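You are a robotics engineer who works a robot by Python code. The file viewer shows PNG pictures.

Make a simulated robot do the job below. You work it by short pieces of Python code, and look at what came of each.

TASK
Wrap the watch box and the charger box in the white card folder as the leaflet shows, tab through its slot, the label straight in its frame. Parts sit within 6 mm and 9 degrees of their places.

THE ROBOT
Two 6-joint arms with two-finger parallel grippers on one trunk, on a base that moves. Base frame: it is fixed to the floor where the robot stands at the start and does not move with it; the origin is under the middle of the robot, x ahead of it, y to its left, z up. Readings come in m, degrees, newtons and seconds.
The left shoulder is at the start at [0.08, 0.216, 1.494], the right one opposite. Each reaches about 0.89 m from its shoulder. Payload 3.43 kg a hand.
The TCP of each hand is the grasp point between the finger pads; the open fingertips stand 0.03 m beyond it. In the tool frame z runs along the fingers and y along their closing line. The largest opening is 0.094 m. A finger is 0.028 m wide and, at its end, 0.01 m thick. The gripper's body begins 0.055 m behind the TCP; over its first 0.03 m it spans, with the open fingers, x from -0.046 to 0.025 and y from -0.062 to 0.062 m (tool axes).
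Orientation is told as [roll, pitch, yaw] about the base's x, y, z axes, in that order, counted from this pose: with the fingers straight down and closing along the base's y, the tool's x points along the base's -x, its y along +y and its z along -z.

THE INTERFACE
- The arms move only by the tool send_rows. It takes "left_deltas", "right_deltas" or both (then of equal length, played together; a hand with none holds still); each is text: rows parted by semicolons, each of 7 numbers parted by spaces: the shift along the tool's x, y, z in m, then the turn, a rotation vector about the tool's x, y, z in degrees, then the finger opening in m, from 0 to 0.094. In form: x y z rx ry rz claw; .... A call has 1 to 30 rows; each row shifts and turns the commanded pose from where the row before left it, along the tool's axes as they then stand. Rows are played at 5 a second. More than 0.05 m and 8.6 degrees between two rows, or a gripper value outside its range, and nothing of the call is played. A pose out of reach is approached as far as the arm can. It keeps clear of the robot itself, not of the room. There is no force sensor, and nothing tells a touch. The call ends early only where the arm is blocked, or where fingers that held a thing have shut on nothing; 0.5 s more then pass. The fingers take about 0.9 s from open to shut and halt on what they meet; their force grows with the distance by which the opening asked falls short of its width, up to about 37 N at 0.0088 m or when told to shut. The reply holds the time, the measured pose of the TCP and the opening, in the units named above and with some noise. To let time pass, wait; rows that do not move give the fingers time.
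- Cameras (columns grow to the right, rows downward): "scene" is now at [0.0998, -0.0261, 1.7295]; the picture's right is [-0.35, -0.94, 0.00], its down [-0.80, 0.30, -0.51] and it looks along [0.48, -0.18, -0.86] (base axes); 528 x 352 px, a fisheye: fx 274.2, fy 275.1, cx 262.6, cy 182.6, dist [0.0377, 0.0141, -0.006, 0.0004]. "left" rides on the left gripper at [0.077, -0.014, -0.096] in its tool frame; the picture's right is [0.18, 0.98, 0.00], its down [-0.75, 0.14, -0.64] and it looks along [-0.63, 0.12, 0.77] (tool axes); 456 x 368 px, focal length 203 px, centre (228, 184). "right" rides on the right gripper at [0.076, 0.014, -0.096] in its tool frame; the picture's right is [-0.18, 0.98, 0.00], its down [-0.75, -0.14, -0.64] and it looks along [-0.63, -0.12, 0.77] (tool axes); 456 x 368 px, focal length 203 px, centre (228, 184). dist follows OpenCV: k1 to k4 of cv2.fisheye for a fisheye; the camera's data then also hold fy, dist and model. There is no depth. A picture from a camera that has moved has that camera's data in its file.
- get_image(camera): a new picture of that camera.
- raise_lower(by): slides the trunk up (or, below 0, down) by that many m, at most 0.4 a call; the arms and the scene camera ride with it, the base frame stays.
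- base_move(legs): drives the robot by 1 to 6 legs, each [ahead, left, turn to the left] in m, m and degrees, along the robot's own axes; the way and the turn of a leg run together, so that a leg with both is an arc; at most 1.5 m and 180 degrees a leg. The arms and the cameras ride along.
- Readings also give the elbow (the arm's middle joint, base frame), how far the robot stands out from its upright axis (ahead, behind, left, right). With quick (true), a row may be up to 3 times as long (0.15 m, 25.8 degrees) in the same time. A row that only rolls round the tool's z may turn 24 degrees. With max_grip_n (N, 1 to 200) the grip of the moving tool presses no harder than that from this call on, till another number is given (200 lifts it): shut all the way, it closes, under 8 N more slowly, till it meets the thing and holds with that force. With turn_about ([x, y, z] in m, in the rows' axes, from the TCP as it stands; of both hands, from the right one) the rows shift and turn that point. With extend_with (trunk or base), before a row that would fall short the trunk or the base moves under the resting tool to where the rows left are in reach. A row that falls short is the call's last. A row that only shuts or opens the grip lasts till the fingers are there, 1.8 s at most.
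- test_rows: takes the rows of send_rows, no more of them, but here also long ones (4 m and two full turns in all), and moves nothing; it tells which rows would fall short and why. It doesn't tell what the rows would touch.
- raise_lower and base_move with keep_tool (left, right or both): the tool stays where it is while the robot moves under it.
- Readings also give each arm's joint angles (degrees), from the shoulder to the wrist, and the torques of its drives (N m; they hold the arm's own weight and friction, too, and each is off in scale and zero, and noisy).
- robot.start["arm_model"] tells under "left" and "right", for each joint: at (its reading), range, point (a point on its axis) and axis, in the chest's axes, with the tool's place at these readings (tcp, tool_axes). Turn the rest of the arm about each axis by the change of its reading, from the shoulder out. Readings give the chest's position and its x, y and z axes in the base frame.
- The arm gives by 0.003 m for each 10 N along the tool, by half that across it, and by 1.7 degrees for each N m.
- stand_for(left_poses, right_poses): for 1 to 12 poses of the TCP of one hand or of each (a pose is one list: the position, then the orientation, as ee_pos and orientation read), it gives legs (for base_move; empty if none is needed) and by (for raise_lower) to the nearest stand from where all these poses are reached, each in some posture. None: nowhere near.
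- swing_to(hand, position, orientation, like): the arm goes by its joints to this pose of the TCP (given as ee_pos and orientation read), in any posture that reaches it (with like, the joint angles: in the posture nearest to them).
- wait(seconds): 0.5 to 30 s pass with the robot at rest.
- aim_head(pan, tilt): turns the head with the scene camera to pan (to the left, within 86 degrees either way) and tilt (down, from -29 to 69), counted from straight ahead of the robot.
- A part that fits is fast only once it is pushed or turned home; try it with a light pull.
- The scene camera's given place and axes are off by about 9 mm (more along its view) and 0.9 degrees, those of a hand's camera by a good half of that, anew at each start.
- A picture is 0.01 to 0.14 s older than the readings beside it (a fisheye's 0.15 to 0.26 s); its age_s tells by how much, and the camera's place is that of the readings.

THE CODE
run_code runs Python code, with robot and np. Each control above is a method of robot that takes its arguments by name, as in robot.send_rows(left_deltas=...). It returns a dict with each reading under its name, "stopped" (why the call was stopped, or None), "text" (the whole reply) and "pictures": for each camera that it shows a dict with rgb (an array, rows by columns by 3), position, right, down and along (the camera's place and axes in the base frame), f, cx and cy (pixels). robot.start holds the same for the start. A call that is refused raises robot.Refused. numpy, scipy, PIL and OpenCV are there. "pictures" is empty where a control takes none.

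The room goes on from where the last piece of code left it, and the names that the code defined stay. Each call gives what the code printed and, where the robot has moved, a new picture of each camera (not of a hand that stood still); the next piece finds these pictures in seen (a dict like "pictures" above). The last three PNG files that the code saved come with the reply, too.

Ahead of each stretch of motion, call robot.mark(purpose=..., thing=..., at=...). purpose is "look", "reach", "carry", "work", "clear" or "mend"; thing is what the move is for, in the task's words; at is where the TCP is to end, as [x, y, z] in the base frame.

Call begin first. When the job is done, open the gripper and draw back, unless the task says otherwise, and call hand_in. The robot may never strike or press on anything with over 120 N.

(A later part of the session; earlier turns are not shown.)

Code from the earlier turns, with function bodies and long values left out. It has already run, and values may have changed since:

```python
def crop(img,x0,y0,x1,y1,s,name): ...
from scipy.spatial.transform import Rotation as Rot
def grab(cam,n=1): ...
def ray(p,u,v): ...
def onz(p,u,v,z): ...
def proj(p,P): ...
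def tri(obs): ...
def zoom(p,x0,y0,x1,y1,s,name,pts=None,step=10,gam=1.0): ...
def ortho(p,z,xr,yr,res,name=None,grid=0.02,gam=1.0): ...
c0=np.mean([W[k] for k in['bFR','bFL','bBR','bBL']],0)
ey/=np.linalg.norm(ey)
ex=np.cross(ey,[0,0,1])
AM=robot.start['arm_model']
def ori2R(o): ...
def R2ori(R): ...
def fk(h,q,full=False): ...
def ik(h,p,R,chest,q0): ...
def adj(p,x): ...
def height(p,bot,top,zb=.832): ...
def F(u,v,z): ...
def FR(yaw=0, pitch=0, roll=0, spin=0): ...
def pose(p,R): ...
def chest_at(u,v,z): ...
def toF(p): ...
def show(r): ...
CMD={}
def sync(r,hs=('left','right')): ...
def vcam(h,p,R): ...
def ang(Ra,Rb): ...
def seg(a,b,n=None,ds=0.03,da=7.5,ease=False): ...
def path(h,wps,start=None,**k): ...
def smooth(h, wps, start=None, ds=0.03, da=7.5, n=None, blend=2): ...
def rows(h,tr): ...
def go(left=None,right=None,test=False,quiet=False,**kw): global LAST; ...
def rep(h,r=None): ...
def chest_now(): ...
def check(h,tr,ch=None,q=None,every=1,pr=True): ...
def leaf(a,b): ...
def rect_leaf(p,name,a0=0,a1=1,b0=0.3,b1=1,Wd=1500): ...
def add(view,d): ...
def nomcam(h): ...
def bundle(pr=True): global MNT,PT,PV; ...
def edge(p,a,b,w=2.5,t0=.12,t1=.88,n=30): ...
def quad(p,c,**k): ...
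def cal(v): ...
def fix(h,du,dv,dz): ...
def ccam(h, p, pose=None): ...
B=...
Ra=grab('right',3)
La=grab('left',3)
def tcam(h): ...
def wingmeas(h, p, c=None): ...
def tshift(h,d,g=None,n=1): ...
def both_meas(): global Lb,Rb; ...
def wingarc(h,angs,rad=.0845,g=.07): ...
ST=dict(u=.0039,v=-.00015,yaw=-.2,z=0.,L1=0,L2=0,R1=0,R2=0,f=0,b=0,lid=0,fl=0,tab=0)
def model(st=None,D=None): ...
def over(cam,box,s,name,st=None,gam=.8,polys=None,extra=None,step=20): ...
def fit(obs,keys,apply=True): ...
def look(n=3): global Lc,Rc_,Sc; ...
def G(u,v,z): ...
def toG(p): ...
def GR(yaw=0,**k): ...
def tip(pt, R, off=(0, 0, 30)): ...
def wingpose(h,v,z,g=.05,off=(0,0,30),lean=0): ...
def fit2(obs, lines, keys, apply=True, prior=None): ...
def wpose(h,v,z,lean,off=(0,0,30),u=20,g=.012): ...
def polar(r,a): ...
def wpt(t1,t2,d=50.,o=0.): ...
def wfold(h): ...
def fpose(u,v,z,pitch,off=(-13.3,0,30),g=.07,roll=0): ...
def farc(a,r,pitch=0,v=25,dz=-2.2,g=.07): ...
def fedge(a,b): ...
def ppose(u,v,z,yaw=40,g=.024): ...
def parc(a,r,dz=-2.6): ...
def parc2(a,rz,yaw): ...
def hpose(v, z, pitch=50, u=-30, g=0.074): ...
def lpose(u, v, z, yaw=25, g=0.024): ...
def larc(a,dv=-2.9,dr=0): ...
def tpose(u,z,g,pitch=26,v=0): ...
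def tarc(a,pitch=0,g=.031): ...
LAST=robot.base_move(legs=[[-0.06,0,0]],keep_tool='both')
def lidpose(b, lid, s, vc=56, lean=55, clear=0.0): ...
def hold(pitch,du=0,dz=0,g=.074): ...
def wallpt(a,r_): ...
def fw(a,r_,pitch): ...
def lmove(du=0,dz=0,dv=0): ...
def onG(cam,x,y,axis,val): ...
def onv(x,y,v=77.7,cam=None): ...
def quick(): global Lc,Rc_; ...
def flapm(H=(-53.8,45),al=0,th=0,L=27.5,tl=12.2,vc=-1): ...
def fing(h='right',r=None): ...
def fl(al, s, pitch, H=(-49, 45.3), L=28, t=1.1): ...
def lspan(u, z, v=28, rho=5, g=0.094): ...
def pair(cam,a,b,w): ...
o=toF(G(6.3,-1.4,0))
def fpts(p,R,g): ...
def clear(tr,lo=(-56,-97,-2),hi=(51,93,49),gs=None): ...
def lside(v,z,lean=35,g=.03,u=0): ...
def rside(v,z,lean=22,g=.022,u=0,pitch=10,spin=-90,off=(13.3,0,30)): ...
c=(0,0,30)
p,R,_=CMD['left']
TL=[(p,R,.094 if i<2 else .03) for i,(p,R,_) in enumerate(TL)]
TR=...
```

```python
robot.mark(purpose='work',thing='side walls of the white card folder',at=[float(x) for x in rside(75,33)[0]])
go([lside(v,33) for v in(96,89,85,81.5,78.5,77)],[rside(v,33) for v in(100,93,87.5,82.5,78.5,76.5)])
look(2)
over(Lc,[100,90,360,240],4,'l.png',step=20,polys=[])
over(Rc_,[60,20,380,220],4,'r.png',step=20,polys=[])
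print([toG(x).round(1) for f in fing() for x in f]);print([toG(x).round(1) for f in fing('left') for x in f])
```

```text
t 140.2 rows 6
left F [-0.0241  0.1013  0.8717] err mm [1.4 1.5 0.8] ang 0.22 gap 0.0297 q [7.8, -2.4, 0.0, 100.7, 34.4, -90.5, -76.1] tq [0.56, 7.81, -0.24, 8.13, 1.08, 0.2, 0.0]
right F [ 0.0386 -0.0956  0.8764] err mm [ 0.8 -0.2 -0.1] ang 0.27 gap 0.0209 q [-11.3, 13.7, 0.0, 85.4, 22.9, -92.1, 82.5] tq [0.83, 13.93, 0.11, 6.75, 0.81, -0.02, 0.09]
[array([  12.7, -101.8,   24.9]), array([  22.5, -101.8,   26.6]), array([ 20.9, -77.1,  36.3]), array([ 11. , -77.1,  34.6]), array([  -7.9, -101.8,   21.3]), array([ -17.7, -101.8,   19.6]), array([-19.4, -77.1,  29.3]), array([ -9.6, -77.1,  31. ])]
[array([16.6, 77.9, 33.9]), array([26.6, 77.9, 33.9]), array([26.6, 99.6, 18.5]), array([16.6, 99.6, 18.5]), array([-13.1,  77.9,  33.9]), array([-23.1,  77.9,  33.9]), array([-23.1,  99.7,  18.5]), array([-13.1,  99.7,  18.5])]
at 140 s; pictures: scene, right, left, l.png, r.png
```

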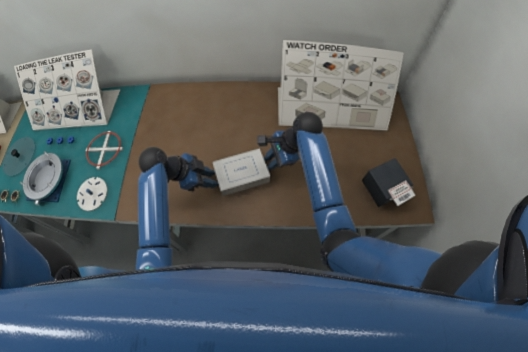

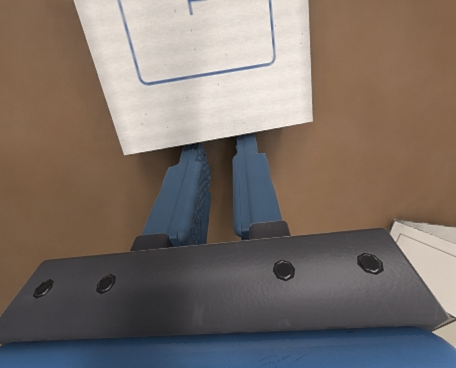

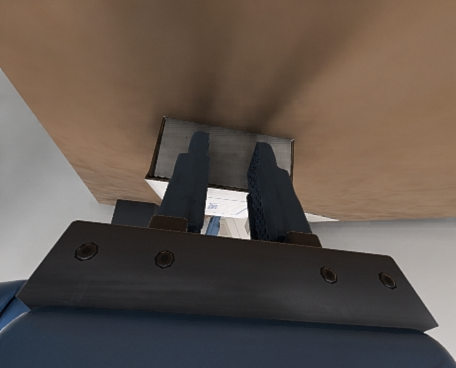

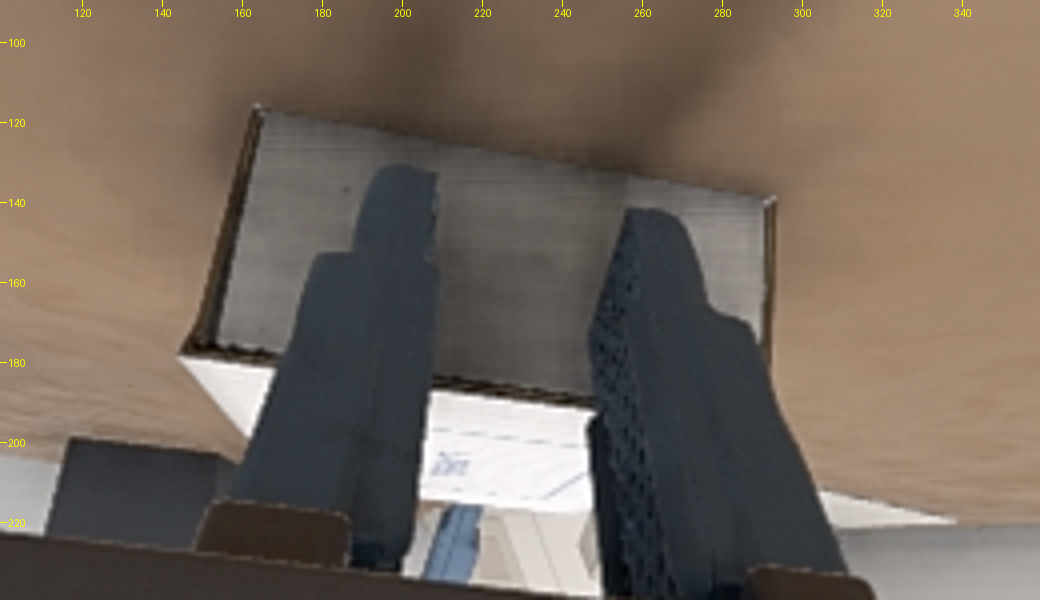

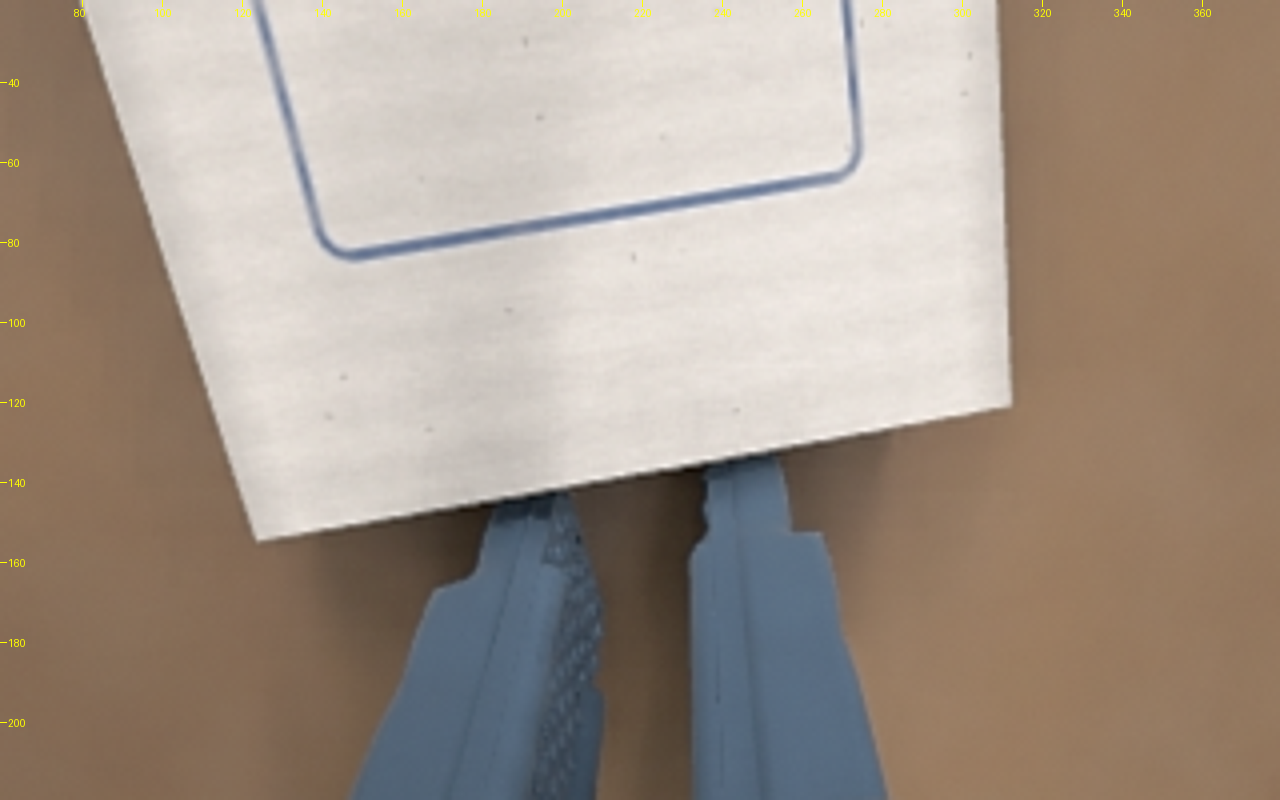

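```python
RSQ=Rc_;LSQ=Lc
print(onG(Rc_,123.5,154.5,2,48.5),onG(Rc_,312.5,121,2,48.5))
go([lside(v,33) for v in[75.5]+[74]*20+[75.5,78,81,84,86]],[rside(v,33) for v in[75]+[73.7]*20+[75.3,78,81,84,86]])
look(2)
over(Lc,[100,90,360,240],4,'l.png',step=20,polys=[])
over(Rc_,[60,20,380,220],4,'r.png',step=20,polys=[])
print([toG(x).round(1) for f in fing() for x in f]);print([toG(x).round(1) for f in fing('left') for x in f])
```

```text
[-50.6977 -77.4652  48.5   ] [ 54.8275 -77.6585  48.5   ]
t 145.9 rows 26
left F [-0.0279  0.1098  0.8712] err mm [0.5 1.4 0.3] ang 0.22 gap 0.0297 q [9.2, -2.7, 0.0, 101.0, 34.6, -91.3, -77.3] tq [0.28, 8.15, -0.21, 8.2, 0.79, 0.21, 0.1]
right F [ 0.0413 -0.1044  0.8761] err mm [ 0.4  0.  -0.4] ang 0.16 gap 0.0209 q [-10.0, 13.9, 0.0, 85.0, 23.1, -92.5, 81.4] tq [-0.01, 14.63, 0.24, 5.73, 0.5, 0.05, 0.12]
[array([  12.4, -110.9,   24.6]), array([  22.3, -110.9,   26.3]), array([ 20.5, -86.2,  36.1]), array([ 10.7, -86.2,  34.4]), array([  -8.2, -110.9,   21. ]), array([ -18. , -110.9,   19.3]), array([-19.7, -86.2,  29. ]), array([ -9.9, -86.2,  30.7])]
[array([15.8, 87.1, 33.4]), array([25.8, 87.1, 33.4]), array([ 25.9, 108.9,  18.1]), array([ 15.9, 108.9,  18. ]), array([-13.9,  87.1,  33.3]), array([-23.9,  87.2,  33.3]), array([-23.8, 108.9,  18. ]), array([-13.8, 108.9,  18. ])]
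at 146 s; pictures: scene, right, left, l.png, r.png
```

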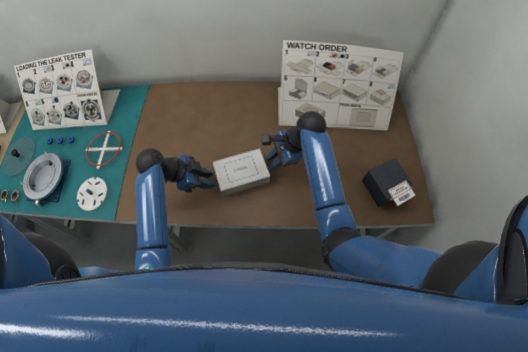

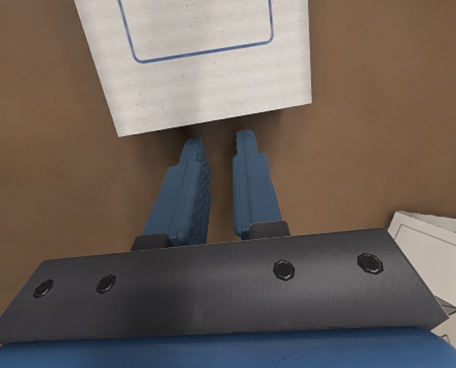

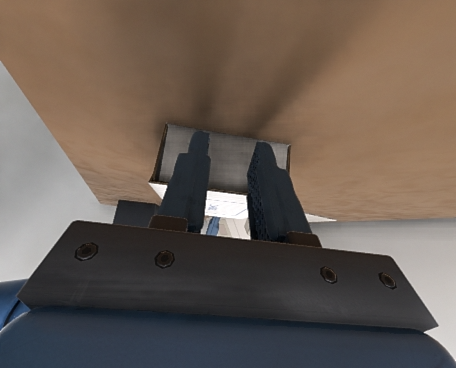

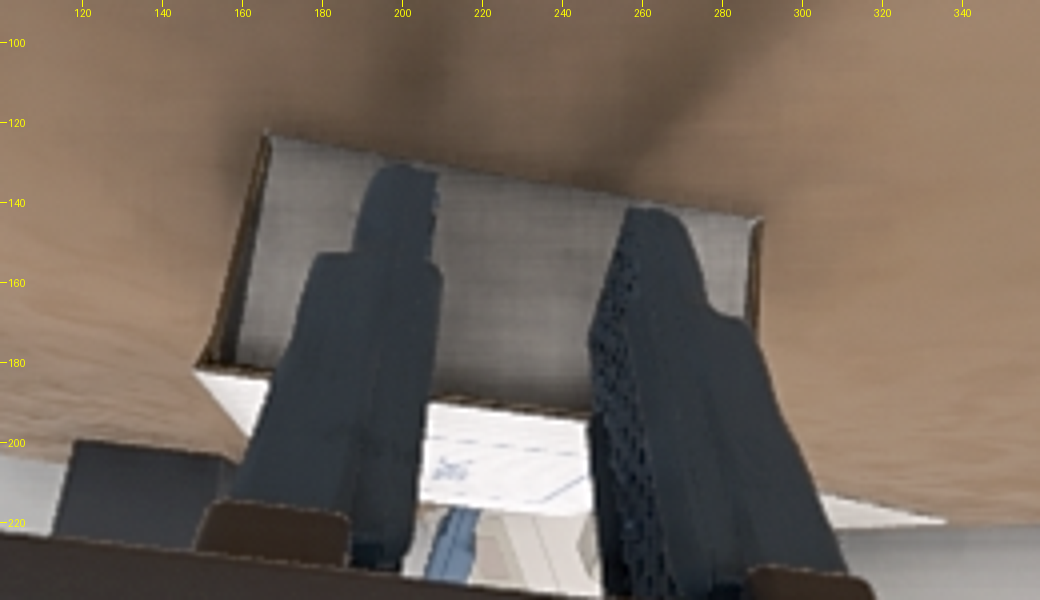

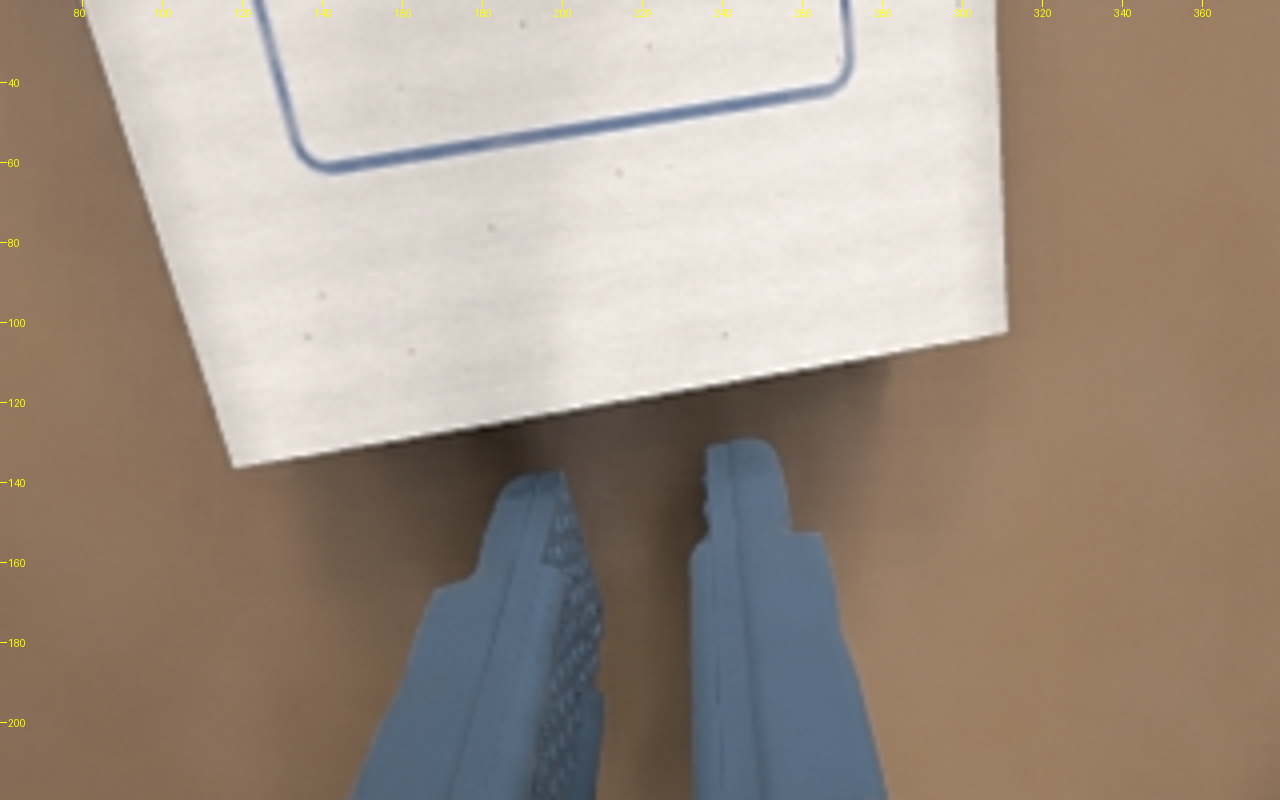

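```python
for cam,pp in((RSQ,[(200,74.7),(130,43),(272,43),(137,70),(123.5,154.5),(312.5,121)]),(Rc_,[(200,52.3),(128,37),(271,30),(117.5,136),(311.5,102)])):
    print([onG(cam,x,y,2,48.3).round(1)[:2] for x,y in pp])
print('wall',onG(Lc,158.5,179.5,0,-49.7),onG(Lc,168,124,0,-49.7),onv(148,181.5),onv(166,122.5))
Sc=adj(grab('scene',12),MNT['scene'])
zoom(Sc,350,145,440,225,12,'s.png',gam=.7,step=5)
zoom(Sc,200,135,290,205,12,'s2.png',gam=1,step=5)
zoom(Sc,275,35,410,135,9,'s3.png',gam=1.2,step=10)
```

```text
[array([ -2.3, -45.6]), array([-31.9, -27.6]), array([ 35.8, -36.9]), array([-32. , -39.1]), array([-50.8, -77.5]), array([ 54.9, -77.7])]
[array([ -0.7, -44.4]), array([-32.5, -33.6]), array([ 35.5, -39.9]), array([-51.3, -76.1]), array([ 54.4, -76.2])]
wall [-49.7     57.15    39.8861] [-49.7     65.5846  -7.1492] [-52.   47.7] [-48.6  -1.3]
at 146 s; pictures: s.png, s2.png, s3.png
```

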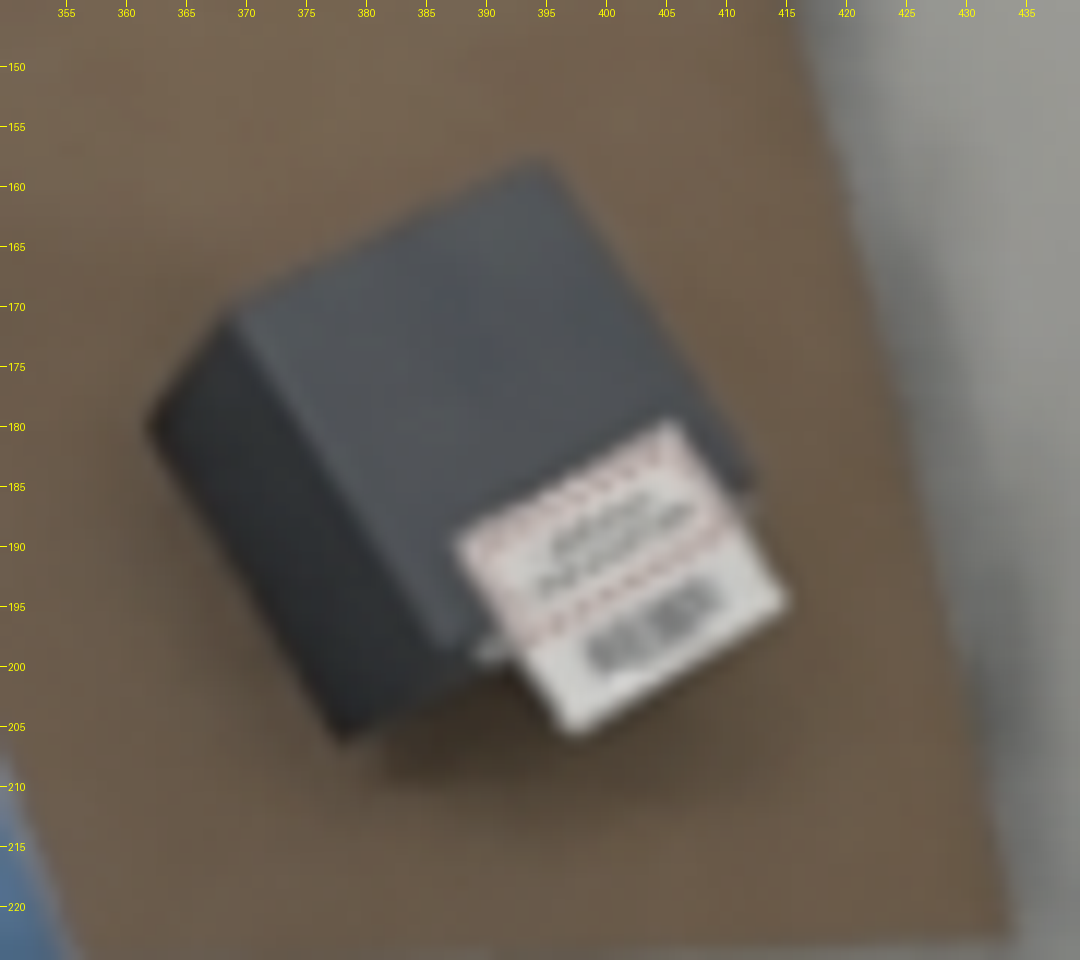

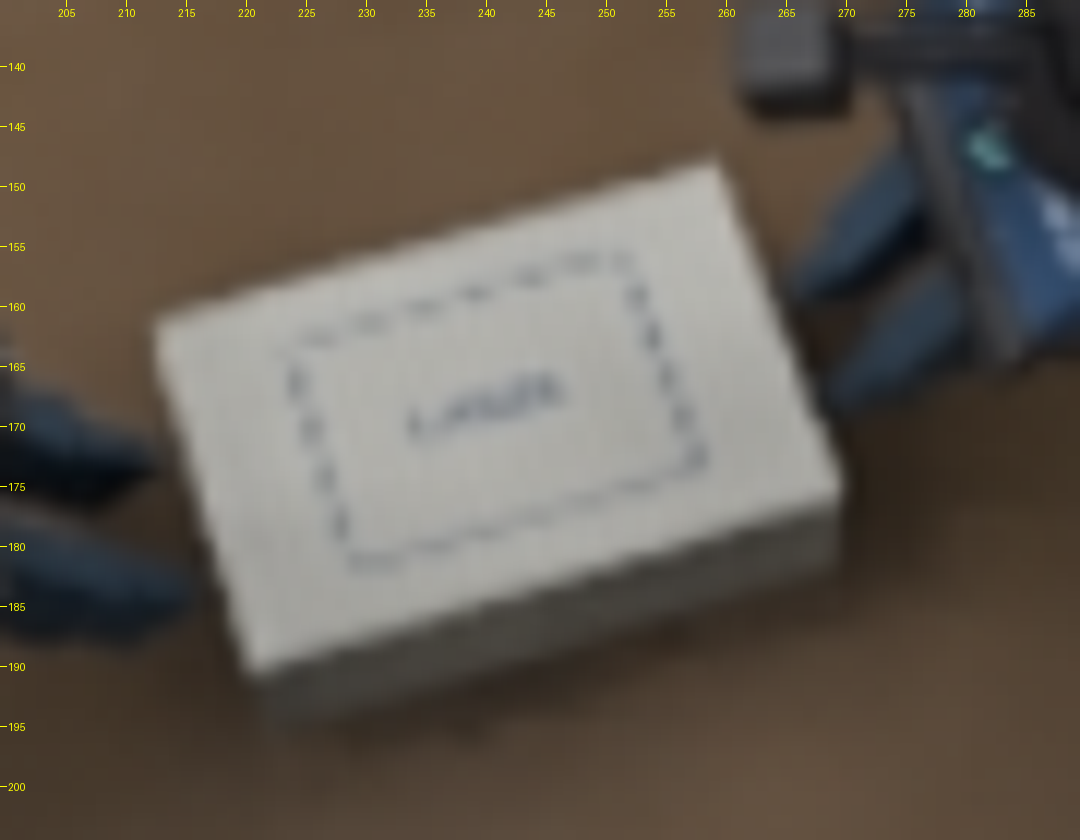

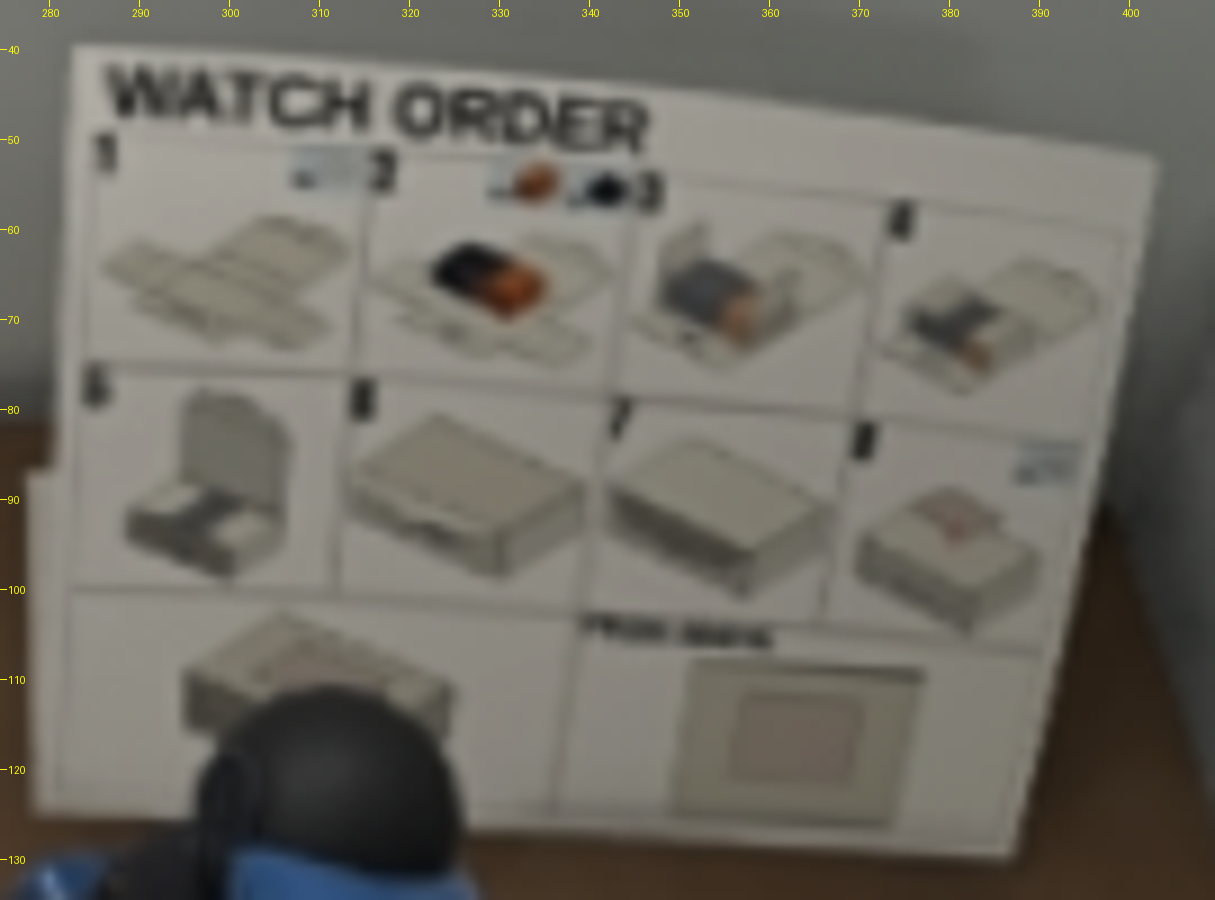

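```python
for k,(x,y) in dict(BL=(387.3,189.5),BR=(405.6,179.3),FR=(415.2,194.8),FL=(397,206),bar=(389.5,199),dFL=(386,198.5),dFR=(412.5,184.5),dBL=(368.5,170.5),dBR=(394.5,157)).items(): print(k,(toF(onz(Sc,x,y,.893))*1000).round(1))
def lab(u,v,z,yaw=10,pitch=90,g=.03,roll=0):
    R=FR(yaw=yaw,pitch=pitch,roll=roll,spin=-90);return (tip(F(u/1000,v/1000,z/1000),R),R,g)
TR=smooth('right',[rside(112,62),lab(-70,-270,935,16,42,roll=12),lab(-160,-440,935,12,76,roll=3),lab(-150,-523,922,10,86)],ds=.04,da=8,blend=2.5)
q=check('right',TR+[lab(-120,-518,893),lab(-92,-513,893)]);print(q)
print([f for f in('fk','fkall','chain') if f in globals()])
go(None,TR,test=True)
```

```text
BL [ -66.4 -453.5  893. ]
BR [ -30.3 -528.3  893. ]
FR [ -84.1 -552.4  893. ]
FL [-120.8 -477.3  893. ]
bar [ -97.9 -455.3  893. ]
dFL [ -96.2 -443.4  893. ]
dFR [ -48.4 -550.5  893. ]
dBL [  -2.2 -399.7  893. ]
dBR [  50.8 -505.1  893. ]
right n 17 maxerr 0.0 at 10 min [ -8. -26.   0.  75.  24. -97. -19.] max [ 86.  14.   0. 128.  92. -82.  81.] step 13.0
[ 74.9215  -4.2261   0.      75.4634  91.6457 -85.1554 -18.8245]
['fk']
right hand would fall short: row 8, 9, 10, 11, 12, 13, 14, 15 (row 8: the arm would meet the robot's body; short by 0.034 m and 6.0 degrees; another posture of the arm reaches the last pose; with extend_with the robot looks for a place from which the rows are in reach)
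at 146 s; pictures: scene
```

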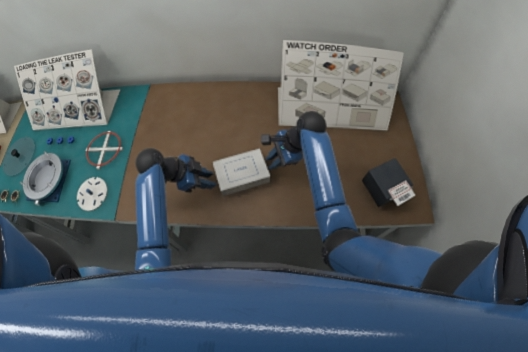

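```python
print(np.array(AM['right']['point']),np.array(AM['right']['axis']),AM['right']['at'],AM['right']['tcp'])
print(LAST['text'])
```

```text
[[ 0.0796 -0.2155  0.1021]
 [ 0.0797 -0.2156  0.0002]
 [ 0.0914 -0.2193 -0.1078]
 [ 0.1539 -0.2393 -0.3556]
 [ 0.2565 -0.2722 -0.3458]
 [ 0.4425 -0.3318 -0.2536]
 [ 0.4426 -0.3318 -0.3236]] [[ 0.0002 -0.0001 -1.    ]
 [-0.3051 -0.9523  0.    ]
 [ 0.      0.      0.    ]
 [-0.3051 -0.9523  0.    ]
 [ 0.8613 -0.2759  0.4267]
 [-0.3053 -0.9523  0.0004]
 [ 0.0013 -0.0009 -1.    ]] [17.76, 6.52, 0.0, 108.72, -0.03, -115.17, -17.82] [0.4428, -0.332, -0.4586]
time: 145.9
left_ee_pos: [0.5682, 0.1713, 0.8712]
left_orientation: [0.1, -35.2, -58.1]
left_finger_gap: 0.0297
left_joint angles: [9.2, -2.7, 0.0, 101.0, 34.6, -91.3, -77.3]
left_joint torques: [0.28, 8.15, -0.21, 8.2, 0.79, 0.21, 0.1]
left_elbow: [0.2071, 0.1502, 1.0298]
right_ee_pos: [0.6836, -0.0219, 0.8761]
right_orientation: [10.7, 21.5, -54.0]
right_finger_gap: 0.0209
right_joint angles: [-10.0, 13.9, 0.0, 85.0, 23.1, -92.5, 81.4]
right_joint torques: [-0.01, 14.63, 0.24, 5.73, 0.5, 0.05, 0.12]
right_elbow: [0.3992, -0.2292, 1.0504]
left joints allow a turn about the tool's z of: [90.0, -250.0]
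right joints allow a turn about the tool's z of: [90.0, -250.0]
trunk travel left (down, up): [-0.725, 0.115]
robot x, y, heading: [0.161, -0.0843, 12.9]
stands out: [0.574, 0.396, 0.367, 0.367]
chest position: [0.1622, -0.0855, 1.3942]
chest axes: [[0.9745, 0.2246, -0.0002], [-0.2246, 0.9745, 0.0], [0.0002, 0.0, 1.0]]
head pan, tilt: [0.0, 64.9]
at 146 s; pictures: none, as the robot has not moved
```

```python
def chs(du=0,dv=0,dz=0,turn=0):
    cp,cR=chest_now();return (cp+du*ex+dv*ey+np.array([0,0,dz]),Rot.from_euler('z',turn,degrees=True).as_matrix()@cR)
def arm(h,q,ch): 
    _,_,pts=fk(h,q,True);return [toF(ch[0]+ch[1]@p).round(3) for p in (pts[3],pts[5],pts[6])]
fc=toF(G(-18,1.3,68))*1000
PICK=lab(-92,-513,893);PLACE=lab(*fc,yaw=5,pitch=65)
for du,dv in((0,0),(-.1,0),(-.15,0),(-.2,0),(-.25,0),(-.2,-.08),(-.2,-.15)):
    ch=chs(du,dv);print('---',du,dv)
    t1=smooth('right',[lab(-100+du*1000,-150+dv*1000,935,16,20,roll=12),PICK],ds=.04,da=8,blend=2.5)
    q=check('right',t1,ch,pr=False);print(q.round(0),arm('right',q,ch))
    q=check('right',smooth('right',[PLACE],start=PICK),ch,q=q);print(q.round(0),arm('right',q,ch))
    q=check('left',smooth('left',[wpose('left',0,50,35,u=20)]),ch);print(q.round(0))
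print(robot.stand_for(right_poses=[pose(*PICK[:2]),pose(*lab(-160,-523,900)[:2]),pose(*PLACE[:2])],left_poses=[pose(*wpose('left',0,50,35,u=20)[:2])])['text'])
```

```text
--- 0 0
[ 75.  -4.   0.  75.  92. -85. -19.] [array([-0.399, -0.275,  1.03 ]), array([-0.323, -0.554,  0.893]), array([-0.254, -0.542,  0.893])]
right n 19 maxerr 0.0 at 7 min [-53. -33.   0.  78.  72. -84. -20.] max [ 74.  -7.   0. 107. 121.  52.  19.] step 37.0
[-53.  -8.   0.  97. 121.  52. -20.] [array([-0.41 , -0.277,  1.03 ]), array([-0.221, -0.023,  0.988]), array([-0.158, -0.017,  0.959])]
left n 5 maxerr 0.0 at 1 min [ -5.  -2.   0.  97.  32. -90. -75.] max [  7.   5.   0. 101.  34. -86. -64.] step 4.0
[ -5.   5.   0.  97.  32. -86. -64.]
--- -0.1 0
[ 58.   2.   0.  68.  98. -70. -21.] [array([-0.474, -0.309,  1.034]), array([-0.323, -0.554,  0.893]), array([-0.254, -0.542,  0.893])]
right n 19 maxerr 0.0 at 13 min [-41. -18.   0.  71. -53. -68. -20.] max [ 57.   3.   0.  98.  97.  -6. 151.] step 54.0
[-41.   3.   0.  86. -53. -42. 151.] [array([-0.46 , -0.23 ,  1.034]), array([-0.221, -0.023,  0.988]), array([-0.158, -0.017,  0.959])]
left n 5 maxerr 0.0 at 3 min [ -4.  14.   0.  74.  32. -86. -76.] max [  5.  21.   0.  81.  34. -82. -68.] step 3.0
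[ -4.  21.   0.  74.  32. -82. -68.]
--- -0.15 0
[ 52.   7.   0.  62. 101. -64. -23.] [array([-0.499, -0.331,  1.04 ]), array([-0.323, -0.554,  0.893]), array([-0.254, -0.542,  0.893])]
right n 19 maxerr 0.0 at 8 min [-36. -11.   0.  65. -51. -61. -22.] max [ 50.   9.   0.  92. 100.  -7. 149.] step 43.0
[-36.   9.   0.  78. -51. -37. 149.] [array([-0.475, -0.209,  1.043]), array([-0.221, -0.023,  0.988]), array([-0.158, -0.017,  0.959])]
left n 5 maxerr 0.0 at 4 min [ -3.  23.   0.  58.  33. -83. -78.] max [  5.  31.   0.  68.  34. -77. -72.] step 3.0
[ -3.  31.   0.  58.  33. -77. -72.]
--- -0.2 0
[ 47.  37.   0.   2. 117. -78. -55.] [array([-0.432, -0.448,  1.129]), array([-0.314, -0.575,  0.86 ]), array([-0.247, -0.557,  0.869])]
right n 19 maxerr 80.3 at 17 min [-20.  30.   0.   2. 118. -80. -81.] max [ 46.  40.   0.   2. 164. -46. -56.] step 7.0
[-20.  40.   0.   2. 164. -46. -73.] [array([-0.356, -0.175,  1.141]), array([-0.182, -0.111,  0.88 ]), array([-0.122, -0.074,  0.877])]
left n 5 maxerr 0.0 at 3 min [ -3.  34.   0.  33.  35. -77. -82.] max [  4.  45.   0.  50.  35. -68. -78.] step 6.0
[ -3.  45.   0.  33.  35. -68. -78.]
--- -0.25 0
[ 42.  40.   0.   2. 120. -69. -55.] [array([-0.457, -0.439,  1.14 ]), array([-0.32 , -0.563,  0.879]), array([-0.251, -0.548,  0.883])]
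right n 19 maxerr 62.6 at 15 min [-20.  34.   0.   2. 122. -71. -80.] max [ 41.  46.   0.   2. 164. -29. -56.] step 7.0
[-20.  46.   0.   2. 164. -29. -70.] [array([-0.383, -0.167,  1.169]), array([-0.185, -0.096,  0.928]), array([-0.124, -0.064,  0.911])]
left n 5 maxerr 19.3 at 4 min [ -4.  53.   0.  12.  37. -61. -93.] max [  4.  56.   0.  12.  39. -52. -84.] step 3.0
[ -4.  56.   0.  12.  37. -52. -84.]
--- -0.2 -0.08
[ 39.  33.   0.   2. 126. -83. -62.] [array([-0.423, -0.488,  1.111]), array([-0.304, -0.583,  0.83 ]), array([-0.239, -0.563,  0.846])]
right n 19 maxerr 78.9 at 15 min [-28.  29.   0.   2. 128. -83. -82.] max [ 37.  45.   0.   2. 164. -30. -63.] step 8.0
[-28.  45.   0.   2. 164. -30. -68.] [array([-0.351, -0.213,  1.165]), array([-0.167, -0.116,  0.922]), array([-0.112, -0.076,  0.906])]
left n 5 maxerr 0.0 at 1 min [  5.  37.   0.  32.  35. -79. -90.] max [ 13.  46.   0.  45.  36. -72. -85.] step 4.0
[  5.  46.   0.  32.  36. -72. -85.]
--- -0.2 -0.15
[ 29.  30.   0.   2. 137. -86. -69.] [array([-0.416, -0.516,  1.098]), array([-0.297, -0.581,  0.808]), array([-0.234, -0.561,  0.83 ])]
right n 19 maxerr 77.8 at 13 min [-46.  28.   0.   2.  82. -86. -82.] max [ 26.  52.   0.   2. 164.  39.  29.] step 96.0
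[-46.  52.   0.   2.  85.  37.  27.] [array([-0.386, -0.192,  1.203]), array([-0.221, -0.022,  0.988]), array([-0.157, -0.017,  0.959])]
left n 5 maxerr 0.0 at 2 min [ 11.  43.   0.  20.  36. -79. -99.] max [ 20.  52.   0.  32.  37. -71. -95.] step 5.0
[ 11.  52.   0.  20.  37. -71. -95.]
legs: []
by: -0.1
at 146 s; pictures: scene
```

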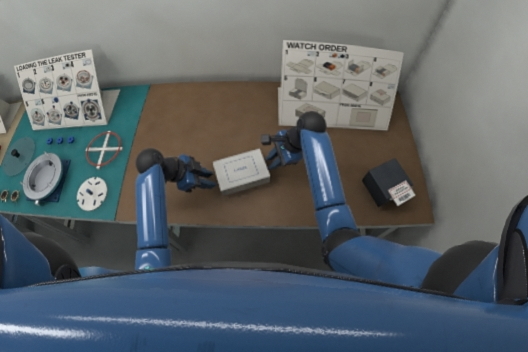

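```python
def chk(h,tr,ch,q):
    Q=[np.array(q,float)];E=[]
    for p,R,g in tr:
        q,e=ik(h,p,R,ch,q);Q.append(q);E.append(e)
    return np.array(Q),max(E)
def lpress(u,v,z,lean=35,pitch=25,g=.012,yaw=0,off=(13.3,0,30)):
    R=GR(spin=-90,roll=-lean,pitch=pitch,yaw=yaw);return (tip(G(u,v,z),R,off),R,g)
for du in(-.08,-.14):
  for dz in(0,-.1,-.15,-.2,-.25):
    ch=chs(du,0,dz);d=du*ex+np.array([0,0,dz])
    s0=lab(-20+du*1000,-170,960,16,30,roll=15)
    q0,_=ik('right',s0[0],s0[1],ch,LAST['right_joint angles'])
    t1=smooth('right',[lab(-150,-440,935,12,76,roll=3),lab(-150,-523,922,10,86),PICK],start=s0,ds=.04,da=8,blend=2)
    Q1,e1=chk('right',t1,ch,q0)
    t2=smooth('right',[lab(-110,-515,925,10,85),lab(-70,-350,930,10,68),PLACE],start=PICK,ds=.035,da=8,blend=2)
    Q2,e2=chk('right',t2,ch,Q1[-1])
    ql,el=ik('left',*lpress(20,0,50,lean=45,pitch=0,yaw=25)[:2],ch,LAST['left_joint angles'])
    print(du,dz,'e',round(e1),round(e2),'q0',q0.round(0),'pick',Q1[-1].round(0),'minq2',Q1[:,1].min().round(),'place',Q2[-1].round(0),'step',np.abs(np.diff(Q1,axis=0)).max().round(),np.abs(np.diff(Q2,axis=0)).max().round(),'q6max',Q2[:,5].max().round(),'L',ql.round(0),round(el))
```

```text
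-0.08 0 e 0 0 q0 [ -1.  -7.   0. 126.  22. -94.  78.] pick [ 61.   1.   0.  70.  96. -72. -20.] minq2 -21.0 place [-43.   0.   0.  88. -54. -44. 153.] step 13.0 22.0 q6max -23.0 L [ -7.   7.   0.  90.  30. -64. -44.] 0
-0.08 -0.1 e 0 0 q0 [  -1.    3.    0.  137.   24. -113.   86.] pick [ 61.  -4.   0.  94.  90. -71.  -0.] minq2 -17.0 place [-43.   1.   0. 106. -42. -56. 135.] step 11.0 13.0 q6max -42.0 L [ -7.  10.   0. 105.  27. -79. -36.] 0
-0.08 -0.15 e 7 0 q0 [  -0.    6.    0.  142.   27. -115.   90.] pick [ 61.  -4.   0. 103.  87. -72.   9.] minq2 -14.0 place [-43.   3.   0. 113. -39. -63. 129.] step 11.0 11.0 q6max -52.0 L [ -7.  13.   0. 111.  27. -87. -32.] 0
-0.08 -0.2 e 23 0 q0 [   2.   10.    0.  147.   31. -115.   94.] pick [ 61.  -3.   0. 111.  84. -72.  19.] minq2 -9.0 place [-43.   6.   0. 119. -36. -70. 123.] step 10.0 10.0 q6max -63.0 L [ -7.  17.   0. 115.  27. -94. -28.] 0
-0.08 -0.25 e 39 12 q0 [   6.   16.    0.  147.   43. -115.   99.] pick [ 61.  -1.   0. 118.  81. -73.  28.] minq2 -3.0 place [-43.  10.   0. 124. -35. -77. 117.] step 9.0 13.0 q6max -72.0 L [  -7.   23.    0.  118.   27. -102.  -24.] 0
-0.14 0 e 0 0 q0 [ -1.  -7.   0. 126.  22. -94.  78.] pick [ 53.   6.   0.  63. 100. -65. -23.] minq2 -17.0 place [-37.   8.   0.  79. -51. -38. 149.] step 11.0 16.0 q6max -25.0 L [ -6.  17.   0.  77.  31. -61. -47.] 0
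-0.14 -0.1 e 0 0 q0 [  -1.    3.    0.  137.   24. -113.   86.] pick [ 53.   1.   0.  88.  90. -63.  -1.] minq2 -12.0 place [-37.   8.   0.  98. -38. -51. 131.] step 10.0 10.0 q6max -43.0 L [ -6.  19.   0.  92.  28. -76. -38.] 0
-0.14 -0.15 e 7 0 q0 [  -0.    6.    0.  142.   27. -115.   90.] pick [ 53.   1.   0.  98.  86. -63.  10.] minq2 -9.0 place [-37.  10.   0. 104. -35. -58. 125.] step 9.0 9.0 q6max -53.0 L [ -6.  22.   0.  98.  27. -83. -34.] 0
-0.14 -0.2 e 22 0 q0 [   2.   10.    0.  147.   31. -115.   94.] pick [ 53.   2.   0. 106.  81. -64.  19.] minq2 -4.0 place [-37.  12.   0. 110. -32. -65. 120.] step 9.0 8.0 q6max -63.0 L [ -6.  25.   0. 102.  27. -90. -31.] 0
-0.14 -0.25 e 38 0 q0 [   6.   16.    0.  147.   43. -115.   99.] pick [ 53.   4.   0. 113.  77. -66.  29.] minq2 2.0 place [-37.  16.   0. 115. -30. -73. 115.] step 9.0 8.0 q6max -66.0 L [ -6.  30.   0. 105.  27. -97. -27.] 0
at 146 s; pictures: none, as the robot has not moved
```

```python
ch=chs(-.14,0,-.13)
MIDR=lab(-45,-250,925,16,40,roll=12)
TR=smooth('right',[rside(112,55),MIDR],ds=.04,da=7,blend=1.5)
WATCH=wpose('left',100,78,42,off=(0,0,30),u=12,g=.012)
TL=smooth('left',[lside(95,55),WATCH],n=len(TR),blend=1)
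Q,e=chk('right',TR,chest_now(),LAST['right_joint angles']);print(Q[-1].round(),e)
Ql,e=chk('left',TL,chest_now(),LAST['left_joint angles']);print(Ql[-1].round(),e)
print(ik('left',*WATCH[:2],chs(-.14),Ql[-1]),ik('left',*WATCH[:2],ch,Ql[-1]))
q0,e=ik('right',*MIDR[:2],ch,Q[-1]);print(q0.round(),e)
t1=smooth('right',[lab(-140,-430,930,12,74,roll=3),lab(-150,-523,922,10,86),PICK],start=MIDR,ds=.04,da=8,blend=2)
Q1,e1=chk('right',t1,ch,q0);print(Q1.round());print(arm('right',Q1[-1],ch))
clear(TL,lo=(-53,-78,0),hi=(55,80,49));clear(TR,lo=(-53,-78,0),hi=(55,80,49))
go(TL,TR,test=True)
```

```text
[ 18. -18.   0. 126.  32. -81.  55.] 1.5247308670322898e-11
[ 14.  -1.   0. 105.  42. -97. -76.] 4.045691258803219e-13
(array([  9.6231,  21.0849,   0.    ,  76.2964,  41.312 , -89.2643, -78.0917]), np.float64(5.603479517896165e-13)) (array([   9.6239,   25.3521,    0.    ,   93.519 ,   43.1739, -105.2601,  -63.5749]), np.float64(2.754362813267833e-12))
[ 11.  12.   0. 119.  29. -99.  71.] 1.7922353670651227e-13
[[ 11.  12.   0. 119.  29. -99.  71.]
 [ 14.   9.   0. 122.  30. -96.  69.]
 [ 20.   4.   0. 125.  34. -91.  64.]
 [ 27.  -0.   0. 127.  40. -85.  57.]
 [ 35.  -4.   0. 127.  47. -81.  49.]
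 [ 42.  -7.   0. 125.  55. -77.  41.]
 [ 49.  -8.   0. 122.  63. -75.  33.]
 [ 55.  -7.   0. 117.  71. -75.  26.]
 [ 59.  -5.   0. 111.  77. -73.  19.]
 [ 59.  -3.   0. 104.  82. -70.  14.]
 [ 55.  -0.   0.  98.  85. -66.   9.]
 [ 53.   1.   0.  94.  87. -63.   6.]]
[array([-0.516, -0.299,  0.903]), array([-0.323, -0.554,  0.893]), array([-0.254, -0.542,  0.893])]
[(7, 22), (10, 30), (13, 38), (19, 47), (26, 56), (32, 64), (35, 69)]
[(21, 31), (43, 45), (64, 53), (89, 62), (115, 71), (144, 81), (160, 86)]
every row is in reach
at 146 s; pictures: scene
```

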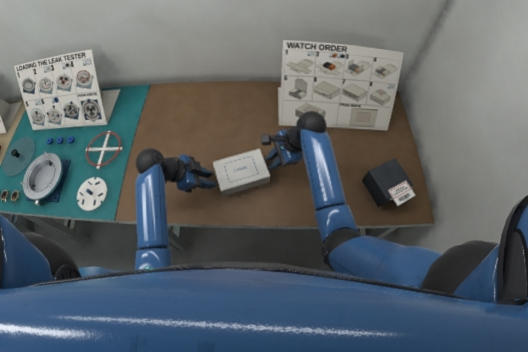

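```python
robot.mark(purpose='reach',thing='label',at=[float(x) for x in PICK[0]])
go(TL,TR)
r=robot.base_move(legs=[[-0.14,0,0]],keep_tool='both');LAST=r;print(r['stopped'],r['time']);rep('left');rep('right')
if not r['stopped']:
    r=robot.raise_lower(by=-0.13,keep_tool='both');LAST=r;print(r['stopped'],r['time']);rep('left');rep('right')
print(r['text'])
```

```text
t 147.7 rows 7
left F [-0.0196  0.1187  0.9224] err mm [-0.5  0.8  1.1] ang 0.22 gap 0.0115 q [13.8, -0.9, 0.0, 105.4, 42.4, -97.3, -76.5] tq [0.61, 8.87, -0.41, 7.77, 1.05, 0.18, 0.04]
right F [-0.0623 -0.2614  0.9492] err mm [-0.9 -0.2  1.7] ang 0.28 gap 0.0301 q [17.9, -17.8, 0.0, 126.1, 32.0, -81.3, 54.7] tq [0.78, 3.46, 0.2, 6.97, 0.85, 0.39, 0.09]
None 151.5
left F [-0.0201  0.1194  0.922 ] err mm [-1.   1.6  0.7] ang 0.22 gap 0.0115 q [9.8, 21.2, 0.0, 76.4, 41.5, -89.5, -78.2] tq [0.52, 15.4, -0.27, 8.38, 0.95, 0.22, 0.05]
right F [-0.0624 -0.261   0.9481] err mm [-1.   0.2  0.6] ang 0.18 gap 0.0301 q [11.2, 3.8, 0.0, 104.9, 28.8, -78.4, 60.5] tq [0.63, 11.05, 0.35, 6.91, 0.68, 0.4, 0.1]
None 154.1
left F [-0.0198  0.1197  0.9224] err mm [-0.7  1.8  1.1] ang 0.25 gap 0.0115 q [9.9, 25.5, 0.0, 93.6, 43.5, -105.5, -63.6] tq [0.86, 15.74, -0.16, 7.34, 0.85, 0.49, 0.01]
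right F [-0.0636 -0.2607  0.9485] err mm [-2.2  0.5  1. ] ang 0.18 gap 0.0301 q [11.2, 12.3, 0.0, 119.7, 28.5, -98.9, 71.6] tq [0.57, 12.57, 0.21, 5.49, 0.53, 0.68, 0.08]
time: 154.1
left_ee_pos: [0.5739, 0.1828, 0.9224]
left_orientation: [0.1, -42.2, -58.2]
left_finger_gap: 0.0115
left_joint angles: [9.9, 25.5, 0.0, 93.6, 43.5, -105.5, -63.6]
left_joint torques: [0.86, 15.74, -0.16, 7.34, 0.85, 0.49, 0.01]
left_elbow: [0.2285, 0.1851, 0.9513]
right_ee_pos: [0.6164, -0.1977, 0.9485]
right_orientation: [40.6, 9.3, -53.4]
right_finger_gap: 0.0301
right_joint angles: [11.2, 12.3, 0.0, 119.7, 28.5, -98.9, 71.6]
right_joint torques: [0.57, 12.57, 0.21, 5.49, 0.53, 0.68, 0.08]
right_elbow: [0.2654, -0.3037, 0.917]
trunk travel left (down, up): [-0.595, 0.245]
robot x, y, heading: [0.0286, -0.1164, 12.8]
stands out: [0.642, 0.411, 0.368, 0.367]
chest position: [0.0253, -0.1177, 1.2644]
chest axes: [[0.9745, 0.2245, -0.0004], [-0.2245, 0.9745, 0.0], [0.0004, 0.0001, 1.0]]
head pan, tilt: [0.0, 64.9]
at 154 s; pictures: scene, right, left
```

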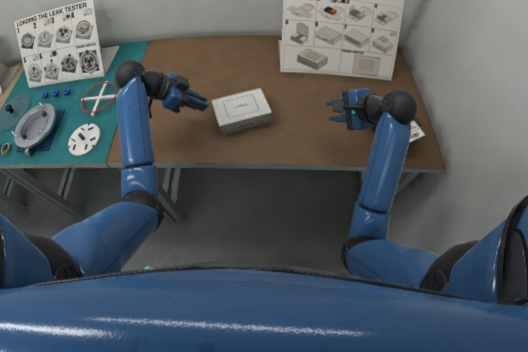

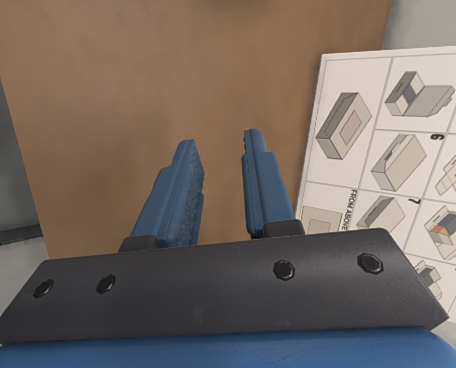

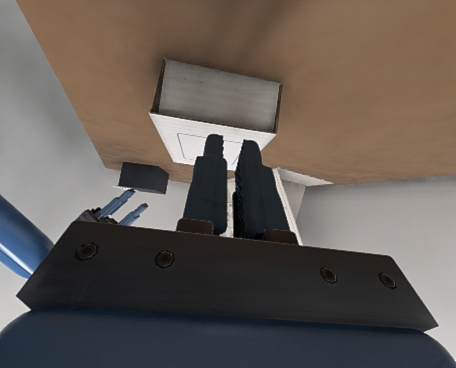

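```python
look(3);LW0=Lc
zoom(Rc_,290,40,456,250,5,'a.png',gam=1.1,step=20)
t1=smooth('right',[lab(-145,-425,930,12,74,roll=3),lab(-150,-523,920,10,87)],ds=.04,da=8,blend=2)
go(None,t1+[lab(-125,-519,893),PICK],test=True)
go(None,t1)
look(3);RL1=Rc_
zoom(Rc_,160,60,400,260,5,'r.png',gam=.8,step=10)
zoom(Sc,360,80,460,180,10,'s.png',gam=.8,step=10)
```

```text
every row is in reach
t 156.4 rows 9
right F [-0.1812 -0.5277  0.9218] err mm [-1.7  0.5  0.2] ang 0.15 gap 0.0301 q [62.1, -2.7, 0.0, 105.2, 83.0, -73.2, 13.9] tq [-0.14, 8.46, 0.14, 6.91, 1.17, 0.29, 0.15]
at 156 s; pictures: scene, right, a.png, r.png, s.png
```

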